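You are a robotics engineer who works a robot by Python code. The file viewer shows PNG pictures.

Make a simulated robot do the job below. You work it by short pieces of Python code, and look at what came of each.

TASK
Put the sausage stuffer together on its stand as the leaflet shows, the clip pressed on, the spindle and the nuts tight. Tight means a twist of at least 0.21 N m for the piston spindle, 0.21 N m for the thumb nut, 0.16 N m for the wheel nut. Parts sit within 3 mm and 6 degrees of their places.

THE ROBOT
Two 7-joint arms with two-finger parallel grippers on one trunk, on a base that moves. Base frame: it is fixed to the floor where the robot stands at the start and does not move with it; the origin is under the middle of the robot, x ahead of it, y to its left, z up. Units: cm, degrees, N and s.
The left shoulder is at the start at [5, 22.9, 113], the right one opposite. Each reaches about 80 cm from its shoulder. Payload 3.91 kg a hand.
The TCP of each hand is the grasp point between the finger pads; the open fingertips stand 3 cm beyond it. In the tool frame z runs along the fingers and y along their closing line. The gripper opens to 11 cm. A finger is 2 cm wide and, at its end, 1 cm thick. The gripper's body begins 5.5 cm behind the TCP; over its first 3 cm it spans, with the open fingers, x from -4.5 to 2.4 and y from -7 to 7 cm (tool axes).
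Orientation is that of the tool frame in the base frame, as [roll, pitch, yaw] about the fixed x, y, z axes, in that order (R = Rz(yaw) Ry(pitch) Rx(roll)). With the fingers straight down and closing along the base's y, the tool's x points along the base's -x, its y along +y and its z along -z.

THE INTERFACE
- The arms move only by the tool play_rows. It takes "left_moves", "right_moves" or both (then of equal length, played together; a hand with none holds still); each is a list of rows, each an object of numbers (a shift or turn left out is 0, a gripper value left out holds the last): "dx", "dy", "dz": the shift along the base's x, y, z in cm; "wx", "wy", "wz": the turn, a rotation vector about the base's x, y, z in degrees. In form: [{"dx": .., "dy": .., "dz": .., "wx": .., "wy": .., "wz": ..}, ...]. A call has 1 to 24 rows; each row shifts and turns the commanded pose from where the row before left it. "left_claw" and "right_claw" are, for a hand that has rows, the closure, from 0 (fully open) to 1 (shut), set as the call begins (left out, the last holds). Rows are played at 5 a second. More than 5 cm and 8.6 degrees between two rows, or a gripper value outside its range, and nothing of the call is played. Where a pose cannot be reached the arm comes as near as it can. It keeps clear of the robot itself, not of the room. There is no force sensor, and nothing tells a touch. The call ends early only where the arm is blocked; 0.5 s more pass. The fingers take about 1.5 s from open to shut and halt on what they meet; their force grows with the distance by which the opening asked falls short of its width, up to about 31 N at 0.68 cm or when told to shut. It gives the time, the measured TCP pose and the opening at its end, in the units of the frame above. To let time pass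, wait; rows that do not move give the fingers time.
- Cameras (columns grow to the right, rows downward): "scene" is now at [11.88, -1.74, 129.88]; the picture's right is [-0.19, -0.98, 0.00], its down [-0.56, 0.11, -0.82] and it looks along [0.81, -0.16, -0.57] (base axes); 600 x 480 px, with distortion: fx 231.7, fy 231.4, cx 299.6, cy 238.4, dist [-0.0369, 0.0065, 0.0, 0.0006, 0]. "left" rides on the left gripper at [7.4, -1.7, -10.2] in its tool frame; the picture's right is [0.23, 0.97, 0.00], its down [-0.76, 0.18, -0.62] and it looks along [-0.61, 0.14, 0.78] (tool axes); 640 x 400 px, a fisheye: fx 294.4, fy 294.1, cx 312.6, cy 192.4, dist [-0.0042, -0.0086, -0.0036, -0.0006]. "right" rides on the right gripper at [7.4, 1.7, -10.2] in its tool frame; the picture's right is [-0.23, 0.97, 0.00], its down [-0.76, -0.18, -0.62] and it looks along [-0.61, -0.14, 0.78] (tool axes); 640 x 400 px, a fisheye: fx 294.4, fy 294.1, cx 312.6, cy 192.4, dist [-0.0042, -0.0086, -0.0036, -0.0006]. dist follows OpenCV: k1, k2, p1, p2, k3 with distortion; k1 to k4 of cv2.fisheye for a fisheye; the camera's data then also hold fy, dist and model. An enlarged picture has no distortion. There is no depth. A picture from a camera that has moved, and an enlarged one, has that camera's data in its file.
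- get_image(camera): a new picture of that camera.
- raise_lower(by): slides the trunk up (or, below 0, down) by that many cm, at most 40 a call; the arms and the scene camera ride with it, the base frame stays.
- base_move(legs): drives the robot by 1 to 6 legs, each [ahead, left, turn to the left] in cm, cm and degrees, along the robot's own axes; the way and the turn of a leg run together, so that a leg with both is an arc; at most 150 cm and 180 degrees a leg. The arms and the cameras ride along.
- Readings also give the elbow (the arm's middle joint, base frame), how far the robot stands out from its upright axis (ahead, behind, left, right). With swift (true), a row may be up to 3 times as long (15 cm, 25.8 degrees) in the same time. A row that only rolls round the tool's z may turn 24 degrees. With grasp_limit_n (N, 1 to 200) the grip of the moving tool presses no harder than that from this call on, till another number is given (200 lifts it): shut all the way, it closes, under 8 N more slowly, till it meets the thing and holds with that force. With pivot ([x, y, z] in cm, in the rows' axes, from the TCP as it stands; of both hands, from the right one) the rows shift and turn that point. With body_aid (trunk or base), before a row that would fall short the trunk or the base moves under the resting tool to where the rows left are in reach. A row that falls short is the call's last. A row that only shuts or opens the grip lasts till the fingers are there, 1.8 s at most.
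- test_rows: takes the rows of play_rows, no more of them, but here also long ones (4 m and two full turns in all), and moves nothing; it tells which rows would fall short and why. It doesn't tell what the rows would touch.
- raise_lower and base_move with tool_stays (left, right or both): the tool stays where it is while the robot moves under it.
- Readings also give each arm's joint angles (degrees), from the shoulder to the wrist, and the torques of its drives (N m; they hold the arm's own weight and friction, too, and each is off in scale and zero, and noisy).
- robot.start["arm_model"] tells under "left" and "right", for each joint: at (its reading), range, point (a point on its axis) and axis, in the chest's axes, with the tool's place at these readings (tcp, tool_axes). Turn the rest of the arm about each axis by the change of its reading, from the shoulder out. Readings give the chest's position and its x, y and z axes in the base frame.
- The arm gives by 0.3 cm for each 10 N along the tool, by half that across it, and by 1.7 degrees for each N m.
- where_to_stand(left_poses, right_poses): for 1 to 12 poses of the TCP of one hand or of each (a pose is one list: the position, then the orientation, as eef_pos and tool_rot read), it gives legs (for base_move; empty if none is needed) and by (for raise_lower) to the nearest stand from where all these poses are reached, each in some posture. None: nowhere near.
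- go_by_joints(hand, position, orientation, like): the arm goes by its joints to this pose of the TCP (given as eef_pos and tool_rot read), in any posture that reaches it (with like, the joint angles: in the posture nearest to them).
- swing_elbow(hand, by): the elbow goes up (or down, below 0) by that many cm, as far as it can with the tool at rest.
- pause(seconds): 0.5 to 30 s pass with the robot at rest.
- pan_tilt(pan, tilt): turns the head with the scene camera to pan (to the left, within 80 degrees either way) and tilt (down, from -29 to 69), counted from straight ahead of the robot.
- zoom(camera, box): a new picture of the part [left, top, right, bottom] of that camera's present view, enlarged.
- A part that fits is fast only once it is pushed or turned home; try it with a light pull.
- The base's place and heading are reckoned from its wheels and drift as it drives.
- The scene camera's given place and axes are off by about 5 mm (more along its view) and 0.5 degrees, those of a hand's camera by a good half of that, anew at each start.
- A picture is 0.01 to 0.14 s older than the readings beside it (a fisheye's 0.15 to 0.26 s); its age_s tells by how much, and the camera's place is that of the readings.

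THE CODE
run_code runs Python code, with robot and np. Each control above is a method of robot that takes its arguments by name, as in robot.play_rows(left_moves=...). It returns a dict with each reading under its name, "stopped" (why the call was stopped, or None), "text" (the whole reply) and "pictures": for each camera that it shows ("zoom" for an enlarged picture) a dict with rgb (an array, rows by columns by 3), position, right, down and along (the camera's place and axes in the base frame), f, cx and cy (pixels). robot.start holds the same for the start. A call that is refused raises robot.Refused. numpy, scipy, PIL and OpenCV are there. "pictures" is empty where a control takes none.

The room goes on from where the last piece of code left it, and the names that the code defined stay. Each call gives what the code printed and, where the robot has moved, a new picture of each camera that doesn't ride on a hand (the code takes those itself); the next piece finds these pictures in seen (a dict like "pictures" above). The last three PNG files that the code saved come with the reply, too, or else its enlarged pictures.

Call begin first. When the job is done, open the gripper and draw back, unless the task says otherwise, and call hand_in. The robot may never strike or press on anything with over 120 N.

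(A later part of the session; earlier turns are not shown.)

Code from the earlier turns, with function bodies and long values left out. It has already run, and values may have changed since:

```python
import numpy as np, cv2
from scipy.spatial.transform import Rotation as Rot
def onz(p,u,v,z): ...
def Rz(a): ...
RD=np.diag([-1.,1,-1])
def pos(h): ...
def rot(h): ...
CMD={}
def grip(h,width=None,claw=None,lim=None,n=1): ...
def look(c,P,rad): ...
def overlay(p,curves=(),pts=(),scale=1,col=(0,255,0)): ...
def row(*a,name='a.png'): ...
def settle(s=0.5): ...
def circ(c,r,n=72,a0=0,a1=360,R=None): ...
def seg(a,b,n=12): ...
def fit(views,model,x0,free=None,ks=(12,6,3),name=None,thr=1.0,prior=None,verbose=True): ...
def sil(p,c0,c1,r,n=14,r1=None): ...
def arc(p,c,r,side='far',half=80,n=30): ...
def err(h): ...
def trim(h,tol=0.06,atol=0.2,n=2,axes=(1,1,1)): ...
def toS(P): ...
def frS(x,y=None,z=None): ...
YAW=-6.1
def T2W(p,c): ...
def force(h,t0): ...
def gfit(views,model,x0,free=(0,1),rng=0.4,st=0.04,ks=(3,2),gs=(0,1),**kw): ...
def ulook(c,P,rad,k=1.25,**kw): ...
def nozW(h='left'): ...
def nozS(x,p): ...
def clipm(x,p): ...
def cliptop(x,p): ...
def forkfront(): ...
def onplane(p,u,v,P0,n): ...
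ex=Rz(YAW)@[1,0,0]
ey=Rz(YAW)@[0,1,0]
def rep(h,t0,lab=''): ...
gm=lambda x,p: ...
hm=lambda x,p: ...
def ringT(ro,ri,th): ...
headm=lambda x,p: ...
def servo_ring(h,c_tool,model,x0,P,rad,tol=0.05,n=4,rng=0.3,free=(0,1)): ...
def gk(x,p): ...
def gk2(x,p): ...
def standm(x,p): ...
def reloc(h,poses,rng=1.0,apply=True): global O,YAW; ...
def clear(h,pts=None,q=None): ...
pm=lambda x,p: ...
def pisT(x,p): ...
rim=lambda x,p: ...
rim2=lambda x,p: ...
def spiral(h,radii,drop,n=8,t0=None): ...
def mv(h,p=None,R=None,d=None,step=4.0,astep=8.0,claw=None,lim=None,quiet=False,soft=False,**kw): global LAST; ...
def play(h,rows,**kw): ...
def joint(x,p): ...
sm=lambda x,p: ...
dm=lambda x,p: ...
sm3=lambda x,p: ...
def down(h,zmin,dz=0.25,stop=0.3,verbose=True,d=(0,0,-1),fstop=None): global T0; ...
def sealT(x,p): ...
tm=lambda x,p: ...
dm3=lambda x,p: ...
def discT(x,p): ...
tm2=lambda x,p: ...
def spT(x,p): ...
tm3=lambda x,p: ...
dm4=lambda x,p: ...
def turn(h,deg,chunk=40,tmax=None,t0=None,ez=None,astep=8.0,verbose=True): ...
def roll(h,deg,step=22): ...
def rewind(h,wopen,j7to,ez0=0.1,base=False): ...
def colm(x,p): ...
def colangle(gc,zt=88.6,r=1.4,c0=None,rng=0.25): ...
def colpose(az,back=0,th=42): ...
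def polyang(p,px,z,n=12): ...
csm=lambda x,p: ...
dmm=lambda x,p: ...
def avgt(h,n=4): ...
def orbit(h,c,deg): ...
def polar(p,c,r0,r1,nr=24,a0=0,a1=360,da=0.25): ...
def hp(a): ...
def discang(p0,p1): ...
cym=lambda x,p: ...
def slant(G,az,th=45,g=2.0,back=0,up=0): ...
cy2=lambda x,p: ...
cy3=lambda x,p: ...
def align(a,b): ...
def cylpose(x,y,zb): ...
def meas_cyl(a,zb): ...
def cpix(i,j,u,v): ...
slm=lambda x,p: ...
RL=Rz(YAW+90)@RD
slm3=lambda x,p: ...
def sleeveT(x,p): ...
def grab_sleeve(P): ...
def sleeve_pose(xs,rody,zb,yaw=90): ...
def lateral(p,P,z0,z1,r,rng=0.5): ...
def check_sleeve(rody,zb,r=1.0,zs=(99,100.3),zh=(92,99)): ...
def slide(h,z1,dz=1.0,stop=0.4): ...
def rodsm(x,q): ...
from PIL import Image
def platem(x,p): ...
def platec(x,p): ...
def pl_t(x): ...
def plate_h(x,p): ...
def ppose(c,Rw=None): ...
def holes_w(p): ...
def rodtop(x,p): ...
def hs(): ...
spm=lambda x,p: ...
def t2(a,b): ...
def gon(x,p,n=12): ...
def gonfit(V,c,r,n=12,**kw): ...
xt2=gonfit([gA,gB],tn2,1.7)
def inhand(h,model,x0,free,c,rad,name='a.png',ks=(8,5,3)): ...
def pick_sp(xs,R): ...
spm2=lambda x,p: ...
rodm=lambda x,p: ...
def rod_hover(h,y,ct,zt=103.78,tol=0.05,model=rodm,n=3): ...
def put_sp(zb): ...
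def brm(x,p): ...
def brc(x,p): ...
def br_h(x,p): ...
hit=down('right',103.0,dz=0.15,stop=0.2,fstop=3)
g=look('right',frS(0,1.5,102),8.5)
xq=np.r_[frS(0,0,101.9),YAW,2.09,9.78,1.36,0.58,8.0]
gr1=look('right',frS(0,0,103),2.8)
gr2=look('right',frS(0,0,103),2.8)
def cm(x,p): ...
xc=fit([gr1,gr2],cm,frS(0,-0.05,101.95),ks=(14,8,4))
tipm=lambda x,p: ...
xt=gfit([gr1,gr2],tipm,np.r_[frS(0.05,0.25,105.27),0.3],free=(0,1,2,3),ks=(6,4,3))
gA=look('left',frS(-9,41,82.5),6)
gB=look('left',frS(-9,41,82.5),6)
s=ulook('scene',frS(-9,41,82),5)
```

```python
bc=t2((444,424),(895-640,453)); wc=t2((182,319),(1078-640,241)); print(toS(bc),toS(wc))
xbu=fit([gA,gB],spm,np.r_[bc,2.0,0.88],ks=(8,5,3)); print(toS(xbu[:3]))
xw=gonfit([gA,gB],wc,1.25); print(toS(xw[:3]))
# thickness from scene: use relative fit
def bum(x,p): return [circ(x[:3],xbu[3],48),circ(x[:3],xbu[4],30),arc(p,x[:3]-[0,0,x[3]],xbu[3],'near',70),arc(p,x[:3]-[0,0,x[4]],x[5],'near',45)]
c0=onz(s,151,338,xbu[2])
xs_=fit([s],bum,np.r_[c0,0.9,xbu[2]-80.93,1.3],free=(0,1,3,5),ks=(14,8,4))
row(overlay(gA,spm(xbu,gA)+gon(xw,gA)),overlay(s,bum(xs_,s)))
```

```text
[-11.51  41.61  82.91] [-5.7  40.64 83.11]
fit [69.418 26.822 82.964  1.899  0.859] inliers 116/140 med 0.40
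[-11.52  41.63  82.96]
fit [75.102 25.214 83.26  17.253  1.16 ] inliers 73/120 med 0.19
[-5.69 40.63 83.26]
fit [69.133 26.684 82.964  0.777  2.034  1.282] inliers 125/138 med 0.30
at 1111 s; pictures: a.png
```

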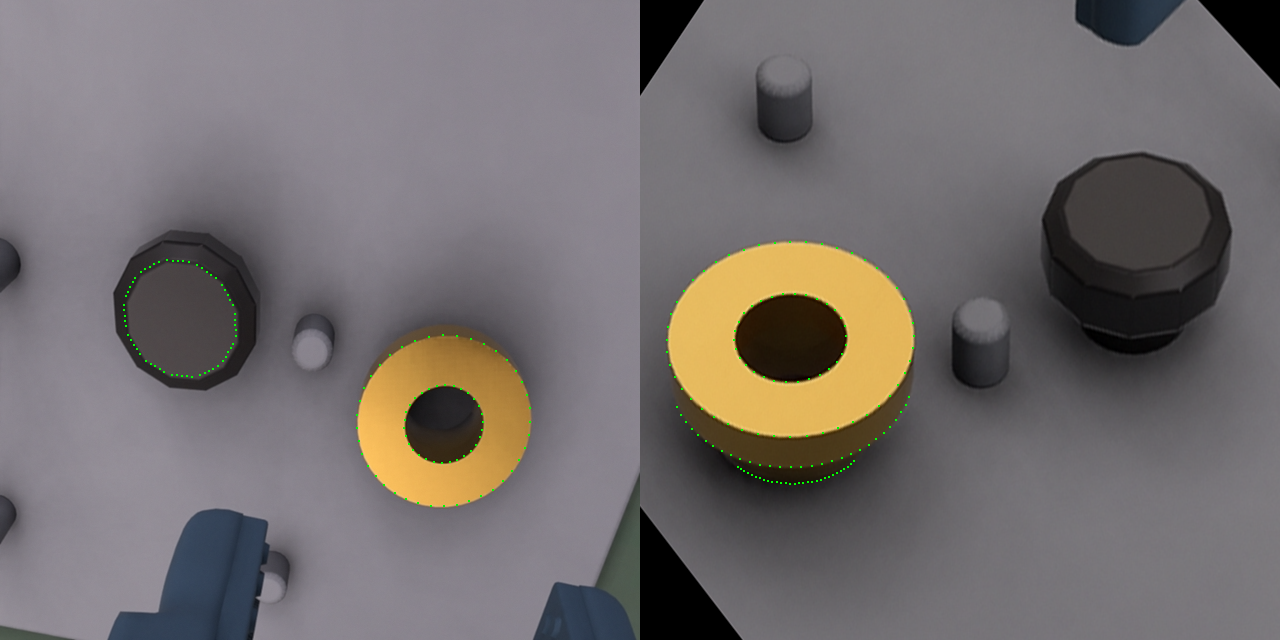

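```python
RY=Rz(YAW+180)@RD
grip('left',5.2)
mv('left',np.r_[xbu[:2],91],RY,quiet=True)
mv('left',np.r_[xbu[:2],87.2],quiet=True,step=2); trim('left',axes=(0,0,0))
g,x=servo_ring('left',[0,0,87.1-xbu[2]],spm,xbu,xbu[:3],3,tol=0.07)
mv('left',d=[0,0,85.4-CMD['left'][0][2]],step=1.0,quiet=True)
g,x=servo_ring('left',[0,0,85.3-xbu[2]],spm,x,xbu[:3],3,tol=0.07)
row(overlay(g,spm(x,g))); print(pos('left'),err('left'))
```

```text
left width 5.2
target [-11.49  41.52  82.96] off [-0.04  0.05] z 87.1 w [-0.01 -0.1  -0.09]
target [-11.47  41.6   82.96] off [0.05 0.06] z 85.18 w [-0.11 -0.09 -0.09]
[69.4  26.74 85.18] (array([-0.02, -0.08, -0.22]), array([-0.11, -0.09, -0.09]))
at 1116 s; pictures: scene, a.png
```

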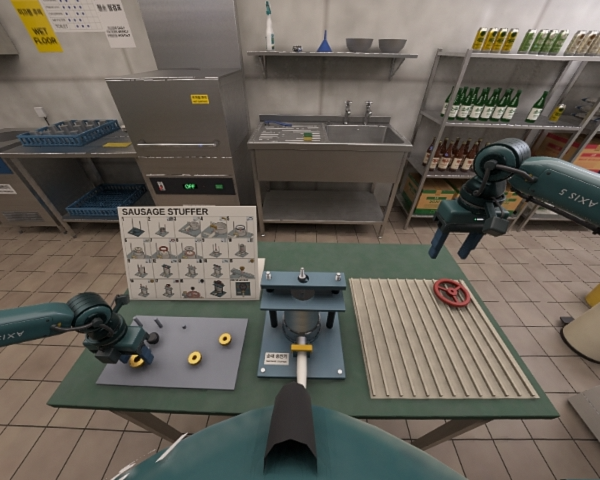

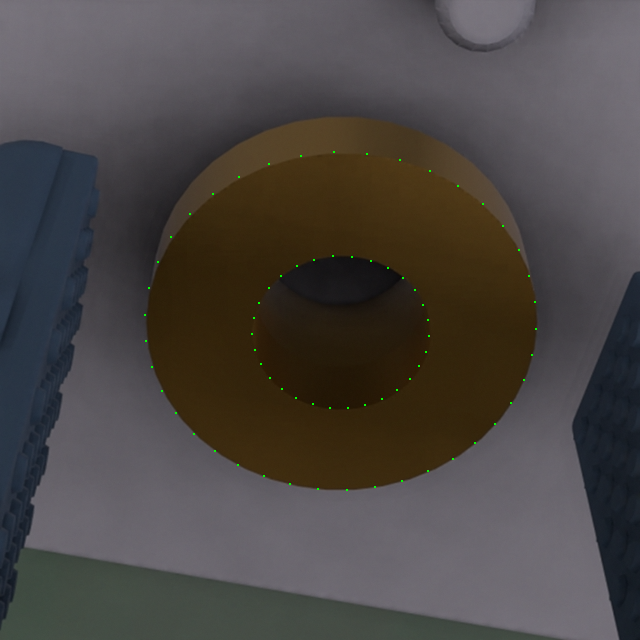

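```python
mv('left',d=[0,0,0.08],quiet=True)
grip('left',claw=1,lim=200); zg=pos('left')[2]; print(zg)
mv('left',d=[0,0,6],step=2,quiet=True); settle()
def bu_h(x,p):
    R=Rot.from_rotvec(np.radians([x[3],x[4],0])).as_matrix()
    o=[circ(x[:3],0.86,30,R=R),circ(x[:3],1.9,20,-50,40,R=R),circ(x[:3],1.9,20,120,220,R=R),circ(x[:3]+R@[0,0,0.8],1.9,20,-45,25,R=R),circ(x[:3]+R@[0,0,2.0],0.86,10,140,190,R=R)]
    return o
xbh,g=inhand('left',bu_h,[0,0,zg-82.96,0,0],(0,1,2),[0,0,2.5],2.8)
```

```text
left width 3.63
85.36
fit [0.035 0.032 2.382 0.    0.   ] inliers 70/100 med 0.36
at 1119 s; pictures: scene, a.png
```

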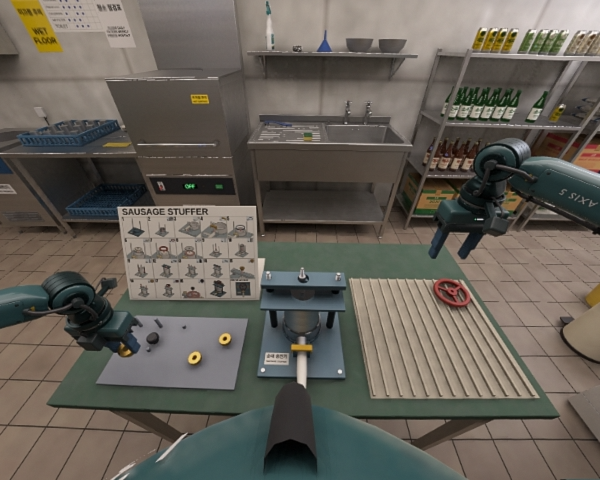

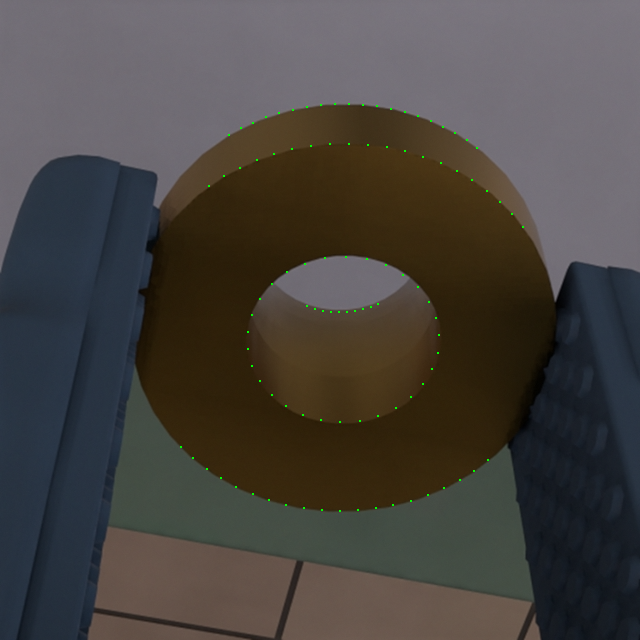

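```python
mv('left',d=[0,0,113.2-CMD['left'][0][2]],quiet=True)
mv('left',frS(0.08,0.22,113.2)); trim('left',axes=(0,0,0))
tip3=lambda x,p:[circ(x[:3],0.3,30)]
g,xt=servo_ring('left',[xbh[0],xbh[1],113.1-105.27],tip3,frS(0.08,0.22,105.27),frS(0,0,104),2.6,tol=0.05,n=3)
row(overlay(g,tip3(xt,g)+[circ(np.r_[xt[:2],102.7],0.8,30),circ(frS(0,-0.08,101.95),1.36,40)]))
```

```text
left pos [ 76.61 -15.64 113.03] rpy [179.9  -0.2  -6.1] w 3.63 err [ 0.07 -0.06 -0.17] q [ 97.  11. -88.  82. -84.  94.  71.]
target [  0.31   0.14 105.27] off [0.1  0.02] z 113.03 w [-0.01 -0.1   0.01]
target [  0.33   0.13 105.27] off [0.1 0. ] z 113.03 w [-0.01 -0.1   0.01]
target [  0.37   0.19 105.27] off [0.07 0.03] z 112.99 w [-0.01 -0.1   0.01]
at 1126 s; pictures: scene, a.png
```

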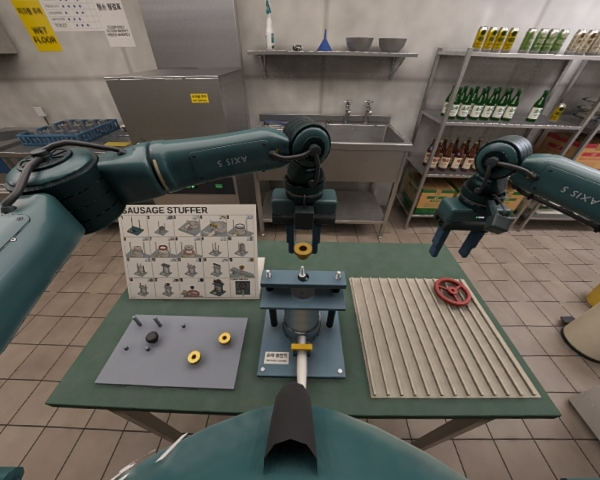

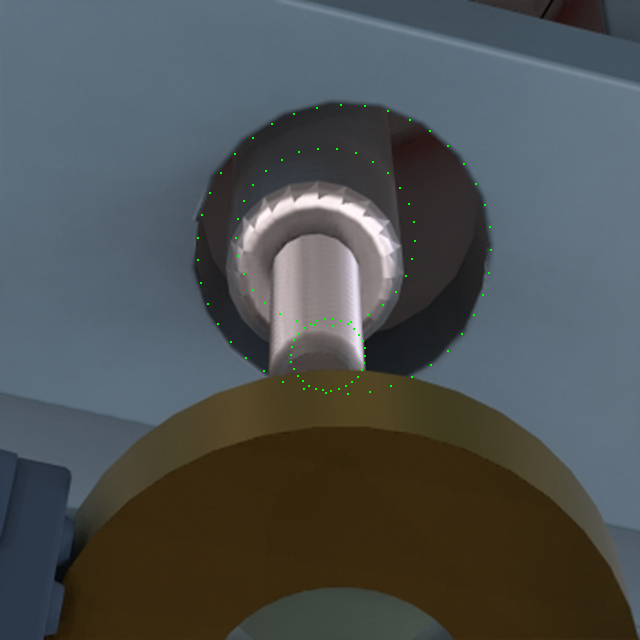

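```python
mv('left',frS(0.0,0.22,115.2)); settle()
g=look('left',frS(0,0,104),2.6)
def spin(x,p): return [circ(x[:3],0.3,30)]+sil(p,x[:3]-[0,0,0.3],x[:3]-[0,0,2.0],0.4,12)
xt=gfit([g],spin,frS(0.0,0.25,105.27),free=(0,1),rng=0.2,st=0.03,ks=(4,3,2)); print(toS(xt))
xc=gfit([g],lambda x,p:[arc(p,x[:3],1.36,'near',110)],frS(0,-0.08,101.95),free=(0,1),rng=0.2,st=0.03,ks=(4,3,2)); print(toS(xc))
row(overlay(g,spin(xt,g)+[circ(np.r_[xt[:2],102.7],0.8,30),circ(xc,1.36,40)]))
print(toS(T2W(g,np.r_[xbh[:2],9.9])))
```

```text
left pos [ 76.51 -15.66 115.05] rpy [180.   -0.2  -6.1] w 3.63 err [ 0.05 -0.09 -0.15] q [ 98.  11. -87.  82. -83.  96.  71.]
fit [ 76.636 -15.632 105.27 ] inliers 32/54 med 0.46
[  0.18   0.18 105.27]
fit [ 76.525 -15.888 101.95 ] inliers 6/30 med 0.13
[  0.1   -0.09 101.95]
[  0.14   0.13 105.15]
at 1127 s; pictures: scene, a.png
```

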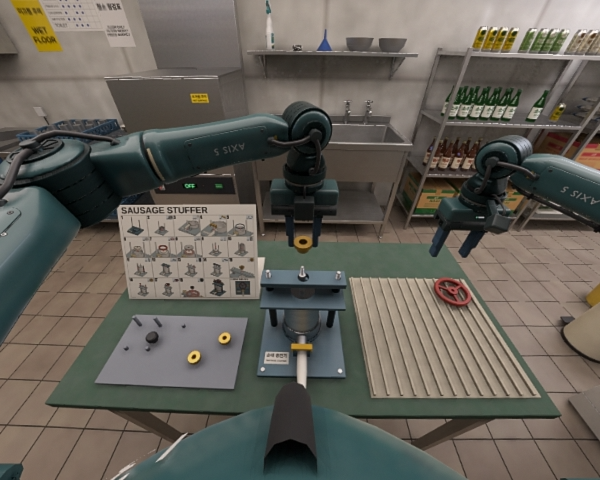

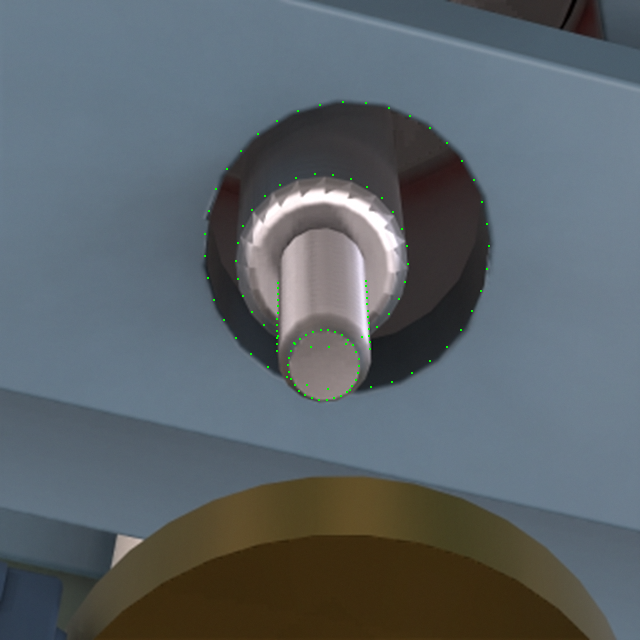

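```python
mv('left',d=ey*0.04+[0,0,-4.6],step=2,quiet=True)
slide('left',107.65,dz=0.75,stop=0.25)
def tip_in_bore(z=105.27,show=True):
    settle(); g=look('left',np.r_[xt[:2],z-0.5],1.8)
    x=gfit([g],tip3,np.r_[xt[:2],z],free=(0,1),rng=0.3,st=0.02,ks=(4,3,2),verbose=False)
    c=T2W(g,np.r_[xbh[:2],xbh[2]]); d=toS(x)-toS(c); print('tip',toS(x),'bush',toS(c),'d',d[:2])
    if show: row(overlay(g,tip3(x,g)+[T2W(g,q) for q in bu_h(xbh,g)]))
    return d
d=tip_in_bore()
```

```text
109.8 [ 0.07 -0.04 -0.04] [-0.01 -0.1   0.01] | 108.9 [-0.11 -0.23 -0.2 ] [-0.01 -0.1   0.01] | 108.2 [-0.05 -0.13 -0.18] [-0.02 -0.2  -0.09] | 107.6 [-0.08 -0.24 -0.03] [-0.01 -0.1   0.01] | 
tip [  0.05   0.05 105.27] bush [ -0.01  -0.   105.23] d [0.06 0.05]
at 1131 s; pictures: scene, a.png
```

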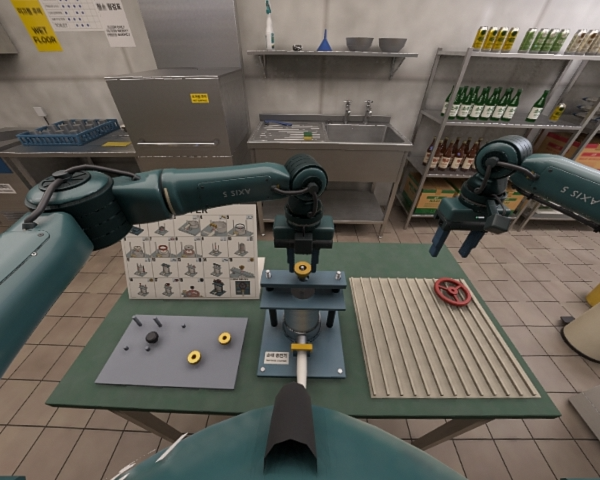

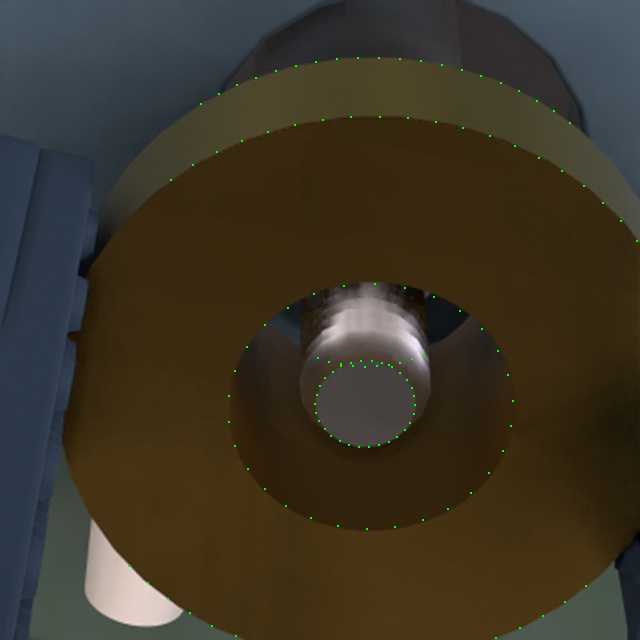

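```python
mv('left',d=ex*0.03+ey*0.03,quiet=True)
hit=down('left',106.6,dz=0.15,stop=0.15,fstop=3); print(hit)
d=tip_in_bore(show=False)
g=look('left',np.r_[xt[:2],103.5],2.6); s=ulook('scene',frS(0,0,102.8),3.5)
row(overlay(g),overlay(s))
```

```text
z 107.45 e [-0.07 -0.07 -0.05] w [-0.01 -0.1   0.01] F [-0. -0. -0.]
z 107.28 e [-0.16 -0.07 -0.07] w [-0.01 -0.1   0.01] F [0.  0.  0.2]
z 107.19 e [-0.11 -0.13 -0.01] w [-0.01 -0.1   0.01] F [ 0.6 -0.2  0.1]
z 107.04 e [-0.02 -0.1  -0.01] w [-0.01 -0.1   0.01] F [ 0.5 -0.2 -0.6]
z 106.85 e [-0.15 -0.17 -0.05] w [-0.02 -0.2  -0.09] F [-0.6 -0.3  0.1]
z 106.72 e [ 0.   -0.03 -0.03] w [-0.01 -0.1   0.01] F [ 0.2 -0.1  0. ]
z 106.55 e [-0.04 -0.07 -0.05] w [-0.01 -0.1   0.01] F [-0.1 -0.1  0.4]
False
tip [  0.1    0.2  105.27] bush [  0.07   0.19 104.18] d [0.03 0.01]
at 1135 s; pictures: scene, a.png
```

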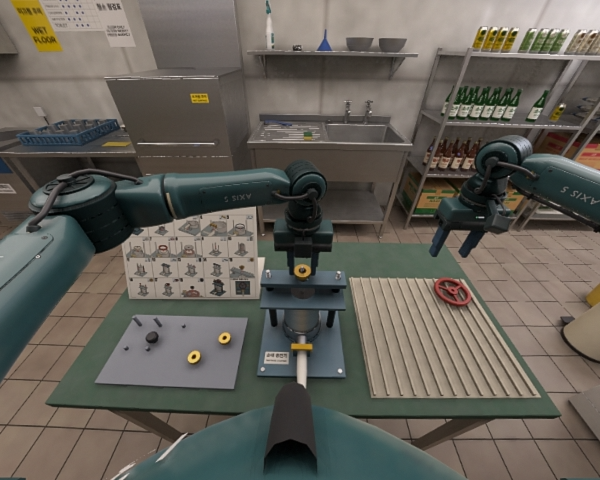

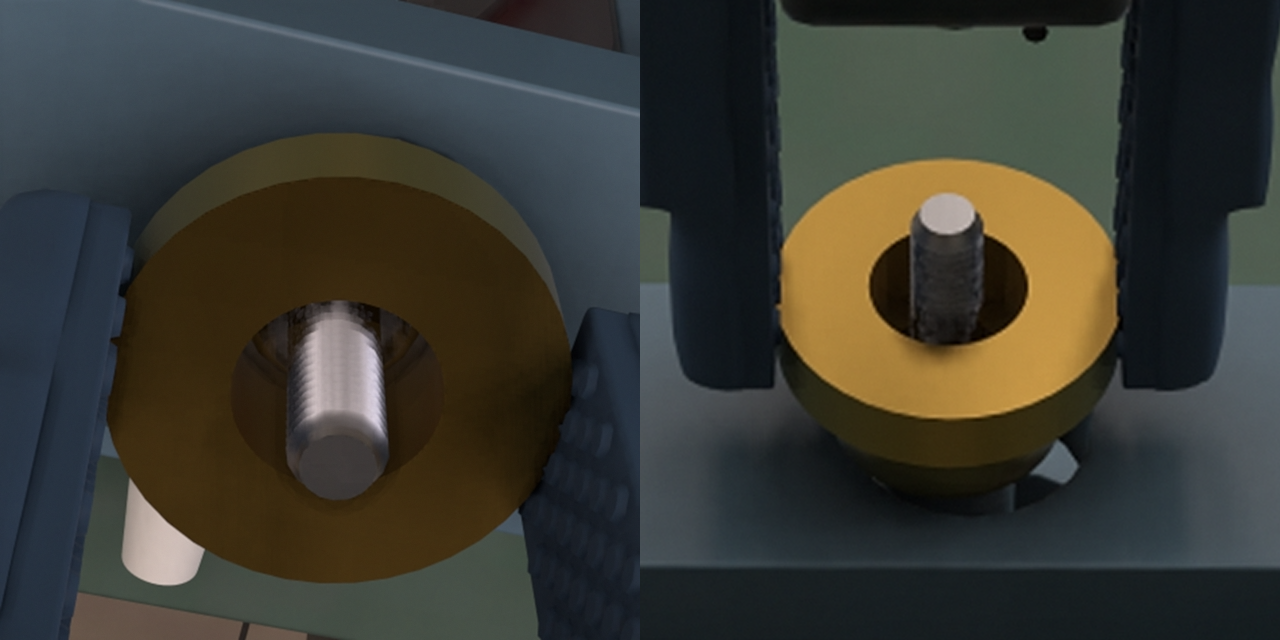

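```python
Tb=avgt('left',3)
for i in range(3):
    mv('left',d=-ey*0.1-ex*0.015,quiet=True); settle(); print(toS(pos('left')),err('left'),force('left',Tb)[:3].round(1))
g=look('left',np.r_[xt[:2],103.5],2.6); s2=ulook('scene',frS(0,0,102.8),3.5)
row(overlay(g),overlay(s2))
```

```text
[ -0.01   0.17 106.55] (array([-0.02, -0.01, -0.05]), array([-0.02, -0.2 ,  0.01])) [ 0.5  1.  -0.5]
[ -0.08   0.11 106.52] (array([-0.08,  0.02, -0.08]), array([ 0.08, -0.21,  0.01])) [ 1.1  1.8 -0.2]
[  0.06  -0.01 106.52] (array([ 0.08, -0.01, -0.08]), array([ 0.08, -0.21,  0.01])) [ 0.8  1.4 -0.3]
at 1140 s; pictures: scene, a.png
```

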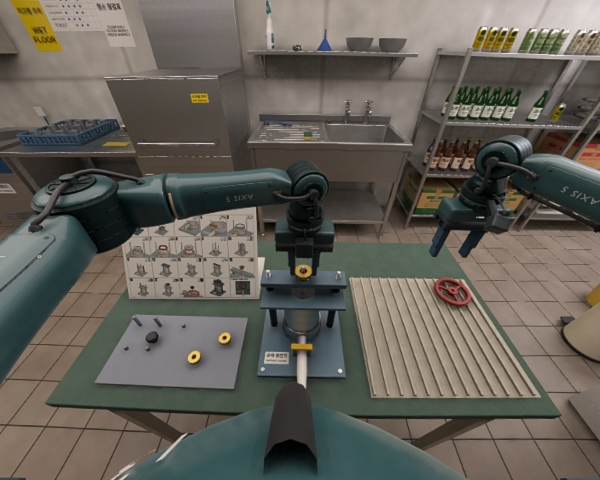

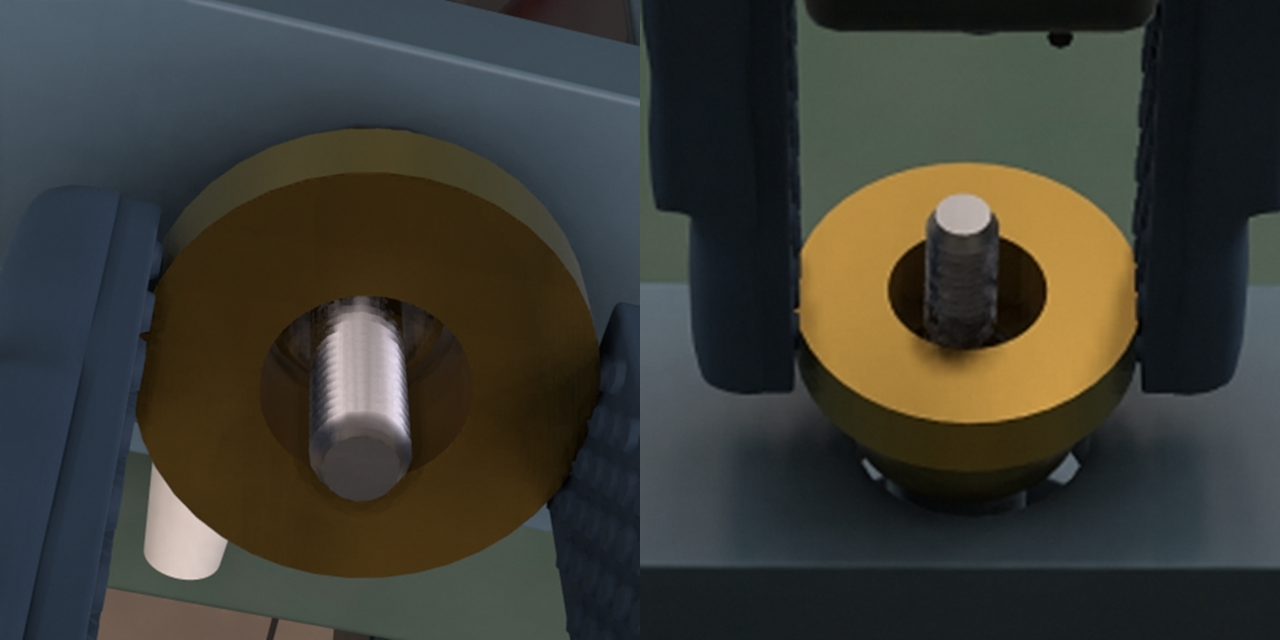

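```python
mv('left',d=-ey*0.05,quiet=True)
hit=down('left',104.6,dz=0.15,stop=0.2,fstop=4); print(hit)
g=look('left',np.r_[xt[:2],103],2.6); s2=ulook('scene',frS(0,0,102.8),3.5)
row(overlay(g),overlay(s2))
```

```text
z 106.32 e [-0.09 -0.11 -0.13] w [ 0.08 -0.21  0.01] F [-0. -0. -0.]
z 106.15 e [-0.17 -0.03 -0.15] w [-0.13 -0.29  0.01] F [ 0.8 -0.9 -0. ]
z 106.14 e [-0.09  0.02 -0.01] w [-0.12 -0.19  0.01] F [ 0.5 -0.8 -0. ]
z 106.02 e [-0.18 -0.08  0.02] w [-0.12 -0.19  0.01] F [-0.3  0.6 -0. ]
z 105.82 e [-0.01  0.08 -0.03] w [-0.12 -0.19  0.01] F [ 0.5 -0.7  0.9]
z 105.59 e [-0.04 -0.04 -0.11] w [-0.12 -0.19  0.01] F [-0.8  1.4  0.9]
z 105.46 e [-0.14 -0.1  -0.09] w [-0.12 -0.19  0.01] F [ 0.7 -0.7 -0.1]
z 105.23 e [ 0.04  0.01 -0.17] w [-0.12 -0.19  0.01] F [ 1.3 -0.8  0.2]
z 105.22 e [-0.15 -0.2  -0.03] w [-0.12 -0.19  0.01] F [-0.5  1.2  0.9]
z 105.22 e [-0.15 -0.2   0.12] w [-0.22 -0.18  0.01] F [ 0.4 -0.3  4.2]
z 105.21 e [-0.19 -0.19  0.26] w [-0.24 -0.38  0.11] F [ 2.4 -0.9  8. ]
True
at 1146 s; pictures: scene, a.png
```

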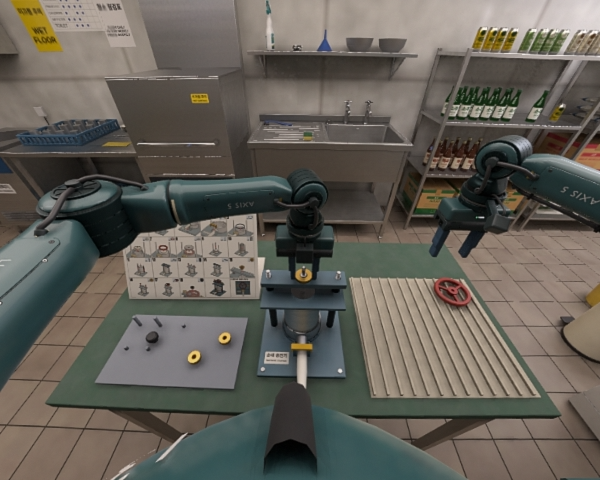

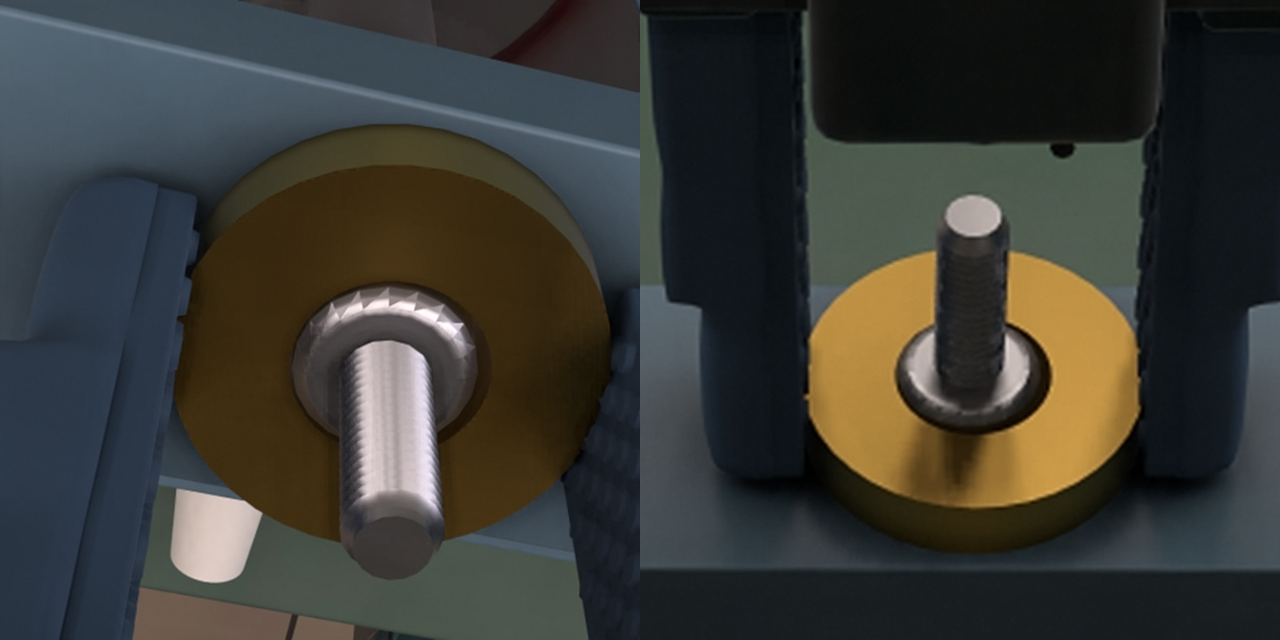

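```python
mv('left',d=[0,0,0.25],quiet=True); grip('left',5.2)
mv('left',d=[0,0,7],step=2,quiet=True)
s2=ulook('scene',frS(0,0,102.8),5)
mv('left',frS(-8,24,111),quiet=True)
def flat_psi(v,psi0): return psi0+((v+15-psi0+15)%30-15)
psi=flat_psi(xt2[3],YAW+265); print(psi-YAW)
grip('left',4.6)
mv('left',np.r_[xt2[:2],92],Rz(psi)@RD); settle()
g=look('left',xt2[:3],2.5); s=ulook('scene',xt2[:3]-[0,0,0.7],2.5)
x=fit([g],gon,xt2,free=(0,1,3,4),ks=(8,5,3))
row(overlay(g,gon(x,g)),overlay(s)); Image.fromarray(s2['rgb']).save('b.png')
```

```text
left width 5.23
260.29398185236556
left width 4.62
left pos [73.29  5.31 91.89] rpy [-179.8   -0.2   74.1] w 4.62 err [-0.15 -0.18 -0.11] q [  73.   46.  -97.  106. -107.   75.  142.]
fit [73.5    5.511 82.621 32.768  1.565] inliers 16/60 med 0.31
at 1154 s; pictures: scene, a.png, b.png
```

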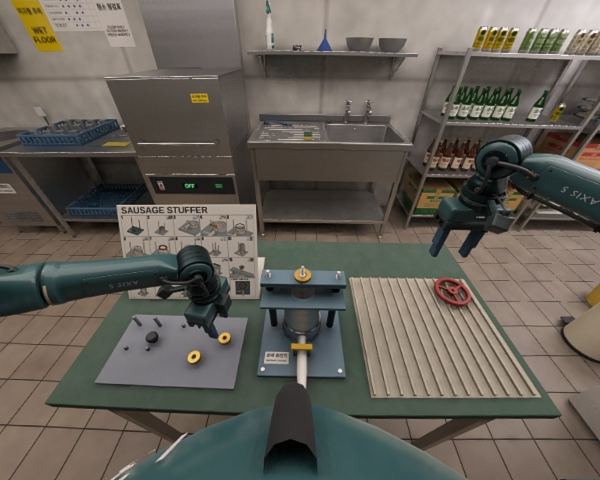

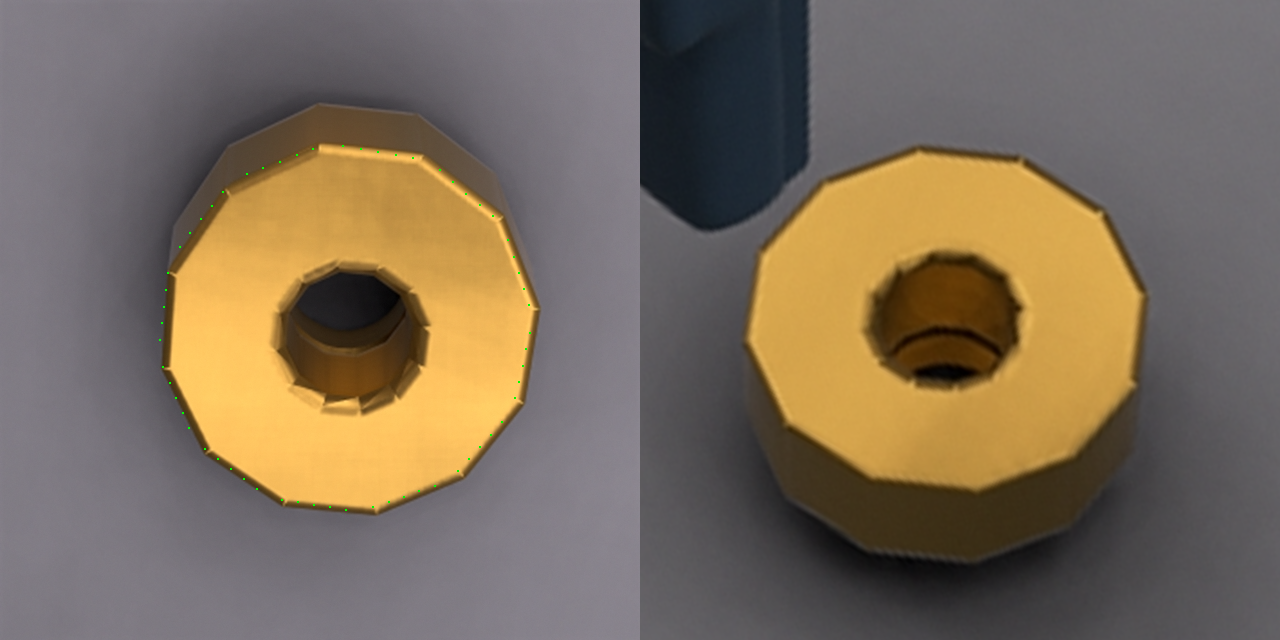

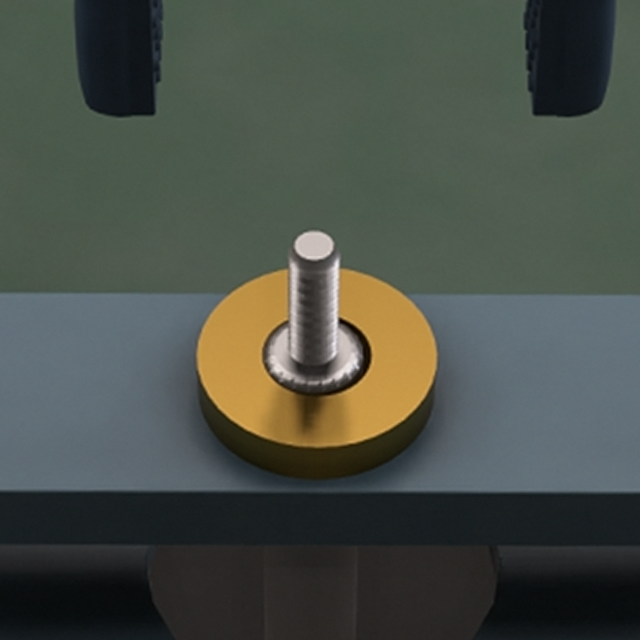

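```python
def verts(g,px,z,n=12):
    V=np.array([onz(g,u,v,z) for u,v in px]); c=V.mean(0); d=V-c
    a=np.degrees(np.angle(np.mean(np.exp(1j*n*np.arctan2(d[:,1],d[:,0])))))/n
    return np.r_[c,a%(360/n),np.linalg.norm(d,axis=1).mean()]
xn=verts(g,[(321,145),(423,155),(502,217),(540,309),(523,404),(463,476),(378,514),(284,505),(205,453),(163,368),(169,272),(226,190)],82.63); print(xn,toS(xn[:3]))
def gonfar(x,p):
    # far-side edges of top, and near-side edges of the flange's lower rim
    v=p['position']-x[:3]; o=[]
    V=[x[:3]+Rz(x[3]+30*k)@[x[4],0,0] for k in range(13)]
    for k in range(12):
        n=(V[k]+V[k+1])/2-x[:3]; cs=n[:2]@v[:2]/np.linalg.norm(n[:2])/np.linalg.norm(v[:2])
        s=seg(V[k]+(V[k+1]-V[k])*0.15,V[k+1]-(V[k+1]-V[k])*0.15,7)
        if cs<0.1: o.append(s)
        elif cs>0.5: o.append(s-[0,0,x[5]])
    return o
xn=fit([g],gonfar,np.r_[xn,1.1],free=(0,1,3,4,5),ks=(8,5,3)); print(xn)
psi=flat_psi(xn[3],YAW+265); print(psi-YAW)
mv('left',np.r_[xn[:2],86.8],Rz(psi)@RD,quiet=True,step=2)
g,x=servo_ring('left',[0,0,86.7-xn[2]],gonfar,xn,xn[:3],2.8,tol=0.06,n=3)
mv('left',d=[0,0,84.5-CMD['left'][0][2]],step=1.0,quiet=True)
g,x=servo_ring('left',[0,0,84.35-xn[2]],gonfar,x,xn[:3],2.8,tol=0.05,n=3)
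row(overlay(g,gonfar(x,g))); print(pos('left'),err('left'))
```

```text
[73.54  5.49 82.63  6.57  1.58] [-5.15 20.86 82.63]
fit [73.534  5.557 82.63   6.63   1.58   0.933] inliers 36/70 med 0.07
[73.53  5.56 82.63  6.63  1.58  0.93]
267.73959811910106
target [-5.16 21.09 82.63] off [0.08 0.03] z 86.66 w [ 0.31  0.05 -0.13]
target [-5.29 20.91 82.63] off [-0.03  0.01] z 86.74 w [ 0.31  0.05 -0.13]
target [-5.06 20.9  82.63] off [-0.   0.1] z 84.42 w [ 0.31  0.05 -0.13]
target [-5.17 21.02 82.63] off [-0.04  0.09] z 84.29 w [ 0.31  0.05 -0.13]
target [-5.13 20.96 82.63] off [0.09 0.04] z 84.35 w [ 0.31  0.05 -0.13]
[73.47  5.55 84.35] (array([-0.09, -0.19, -0.15]), array([ 0.31,  0.05, -0.13]))
at 1160 s; pictures: scene, a.png
```

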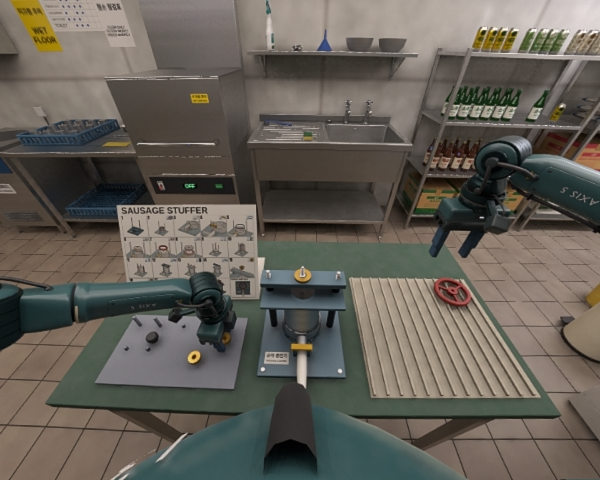

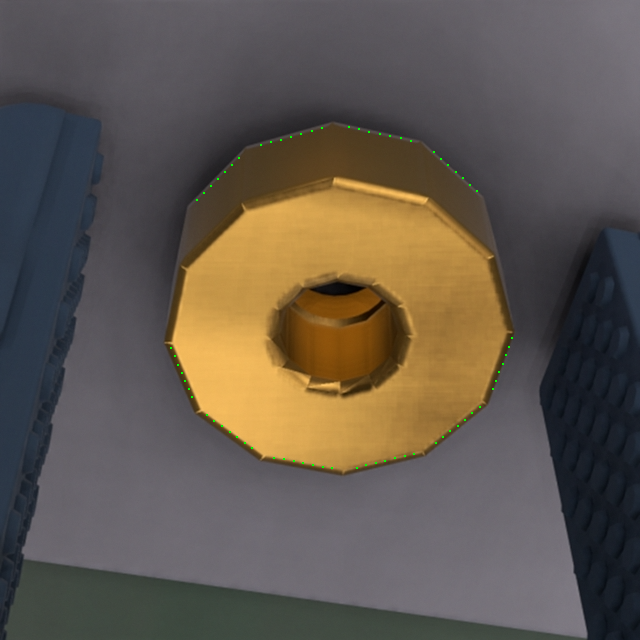

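```python
grip('left',claw=1,lim=200); zg=pos('left')[2]; print(zg)
mv('left',d=[0,0,6],step=2,quiet=True); settle()
def nut_inhand(h,zt,v):
    settle(); p=dict(Ph=pos(h),Rh=rot(h)); c=T2W(p,np.array([0,0,zt])); g=look(h,c,2.8)
    x=gfit([g],gonfar,np.r_[c,v,1.58,0.95],free=(0,1,3),rng=0.2,st=0.03,ks=(5,4,3),name='b.png')
    ct=g['Rh'].T@(x[:3]-g['Ph']); print('in hand',ct,'ang',x[3]-v); return ct
ctn=nut_inhand('left',zg-82.63,psi+15)
mv('left',d=[0,0,113.5-CMD['left'][0][2]],quiet=True)
mv('left',frS(0,8,113.5)); 
g,xr=rod_hover('left',8,ctn)
row(overlay(g,rodm(xr,g)))
```

```text
left width 3.04
84.35
fit [ 73.466   5.791  88.55  276.198   1.58    0.95 ] inliers 38/70 med 0.35
in hand [ 0.03 -0.    1.73] ang -0.43164596204172767
left pos [ 77.15  -7.83 113.35] rpy [-179.9   -0.3   81.5] w 3.04 err [-0.14  0.01 -0.15] q [ 92.  24. -83.  92. -87.  98. 156.]
target [  0.02   8.03 103.78] off [ 0.15 -0.02] z 113.33 w [ 0.31  0.05 -0.13]
target [ -0.07   8.05 103.78] off [ 0.05 -0.03] z 113.28 w [ 0.31  0.05 -0.13]
target [ -0.07   8.05 103.78] off [ 0.07 -0.02] z 113.28 w [ 0.31  0.05 -0.13]
at 1169 s; pictures: scene, b.png, a.png
```

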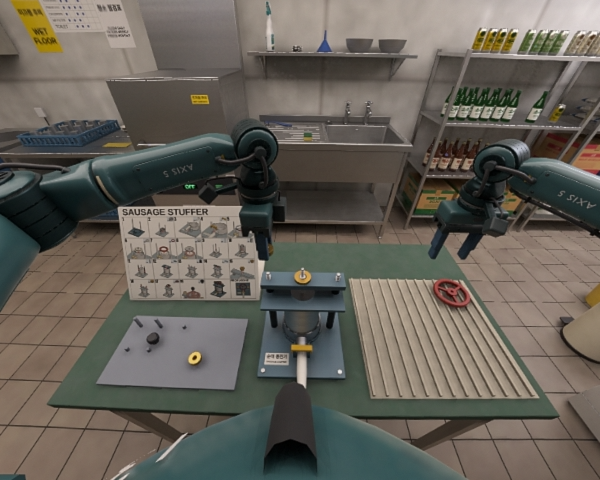

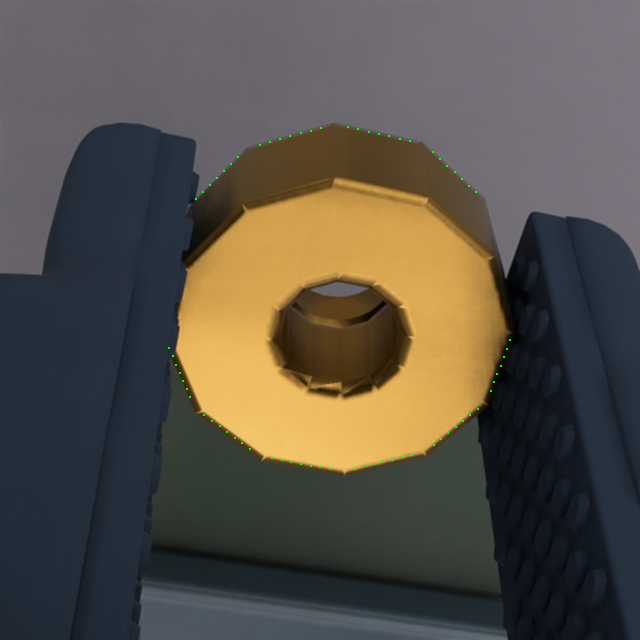

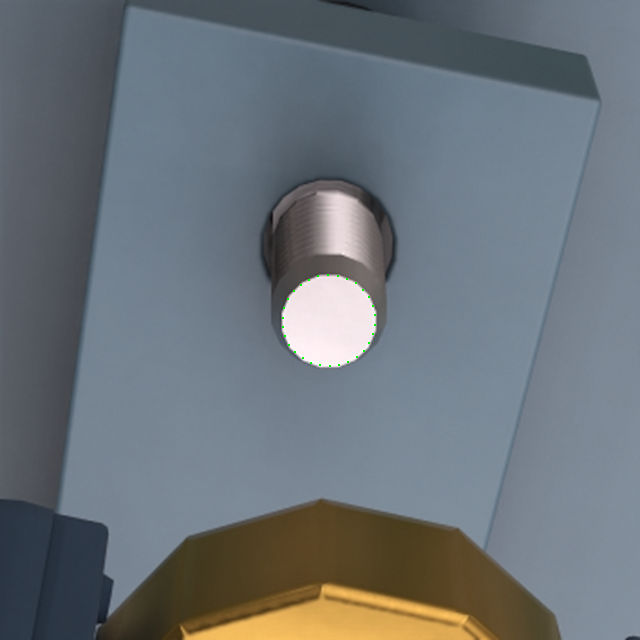

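```python
mv('left',d=[0,0,107.8-CMD['left'][0][2]],step=2,quiet=True); print(toS(pos('left')), toS(CMD['left'][0]))
hit=down('left',105.3,dz=0.15,stop=0.15,fstop=3); print(hit, 'bottom z',pos('left')[2]-3.43)
g=look('left',frS(0,8,104.2),2.6); s=ulook('scene',frS(0,8,103.5),3.5)
row(overlay(g),overlay(s))
```

```text
[  0.11   7.83 107.58] [  0.17   7.98 107.8 ]
z 107.52 e [-0.13 -0.02 -0.13] w [ 0.31  0.05 -0.13] F [-0. -0. -0.]
z 107.28 e [-0.13  0.03 -0.22] w [ 0.31  0.05 -0.13] F [-0.2  0.1  0.3]
z 107.28 e [-0.14  0.03 -0.07] w [ 0.31  0.05 -0.13] F [ 1.3 -0.9  2.7]
z 107.25 e [-0.15  0.06  0.05] w [ 0.31  0.05 -0.13] F [ 0.9 -0.2  4.7]
z 106.84 e [-0.05  0.21 -0.21] w [ 0.31  0.05 -0.13] F [ 0.6 -0.  -1.4]
z 106.78 e [-0.1   0.02 -0.12] w [ 0.41  0.04 -0.23] F [-0.   2.3  0.4]
z 106.63 e [-0.1   0.03 -0.12] w [ 0.52  0.12 -0.23] F [0.2 2.4 0.7]
z 106.58 e [-0.08  0.03 -0.02] w [ 0.54  0.22 -0.13] F [-1.8  3.6  4. ]
z 106.69 e [-0.12 -0.05  0.24] w [ 0.52  0.12 -0.13] F [-2.6  4.1  6.9]
True bottom z 103.25999999999999
at 1174 s; pictures: scene, a.png
```

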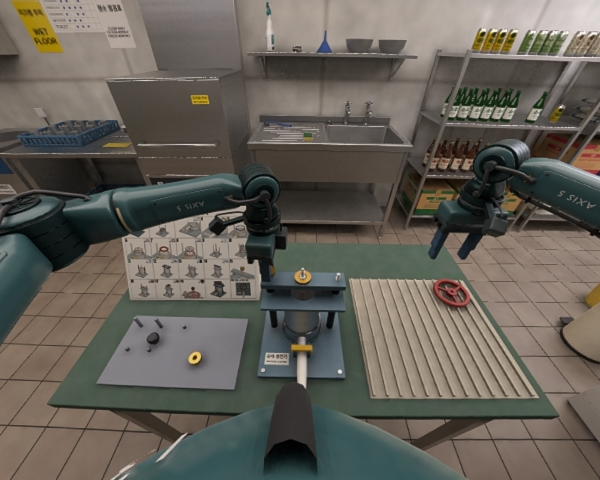

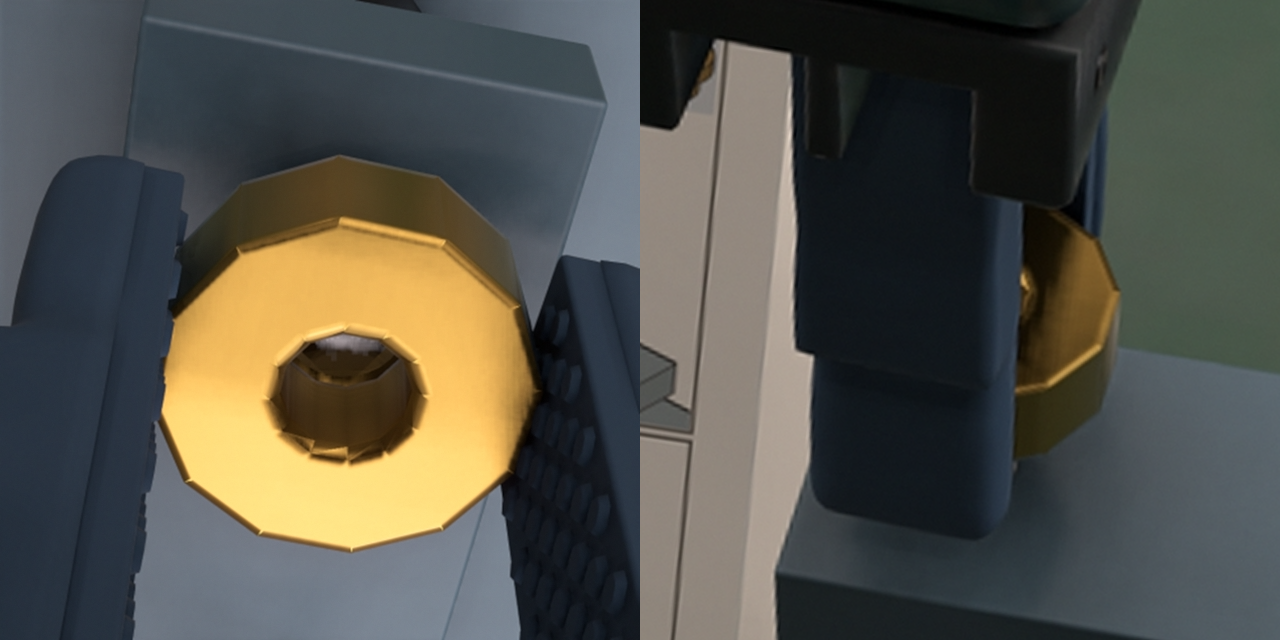

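```python
TN=T0.copy()
mv('left',d=[-0.03,0.08,0.03],quiet=True); print(force('left',TN)[:3].round(1),err('left'))
log=turn('left',-315,chunk=35,tmax=0.25,t0=TN,ez=0.15)
```

```text
[ 1.2 -0.  -1.2] (array([-0.14, -0.06, -0.33]), array([ 0.54,  0.22, -0.13]))
 -35 j7  120 z 106.28 e [-0.13 -0.   -0.14] w [ 0.36 -0.34 -0.33] F [ 1. -1. -1.] t7 -0.04
 -70 j7   85 z 106.24 e [ 0.03 -0.1  -0.12] w [ 0.26 -0.25 -0.23] F [ 1.  1. -1.] t7 -0.06
-105 j7   50 z 106.13 e [-0.1  -0.15 -0.17] w [-0.21 -0.24 -0.13] F [ 4. -4. -3.] t7 -0.11
-140 j7   15 z 106.12 e [-0.14 -0.19 -0.12] w [-0.29 -0.3   0.07] F [ 4. -4. -1.] t7 -0.09
-175 j7  -20 z 106.17 e [-0.11 -0.21 -0.01] w [-0.39  0.12 -0.43] F [-3. -3.  0.] t7 -0.07
-210 j7  -54 z 106.11 e [-0.3  -0.11 -0.01] w [-0.19  0.41 -0.23] F [-2. -4. -1.] t7 -0.10
-245 j7  -90 z 106.10 e [-0.33 -0.07  0.04] w [ 0.01  0.32 -0.23] F [-2. -1.  2.] t7 -0.07
-280 j7 -124 z 106.10 e [-0.2  -0.13  0.1 ] w [ 0.    0.32 -0.23] F [-3. -0.  2.] t7 -0.08
-315 j7 -159 z 106.09 e [-0.17 -0.08  0.12] w [0.32 0.24 0.07] F [-3. -1.  2.] t7 -0.09
at 1186 s; pictures: scene
```

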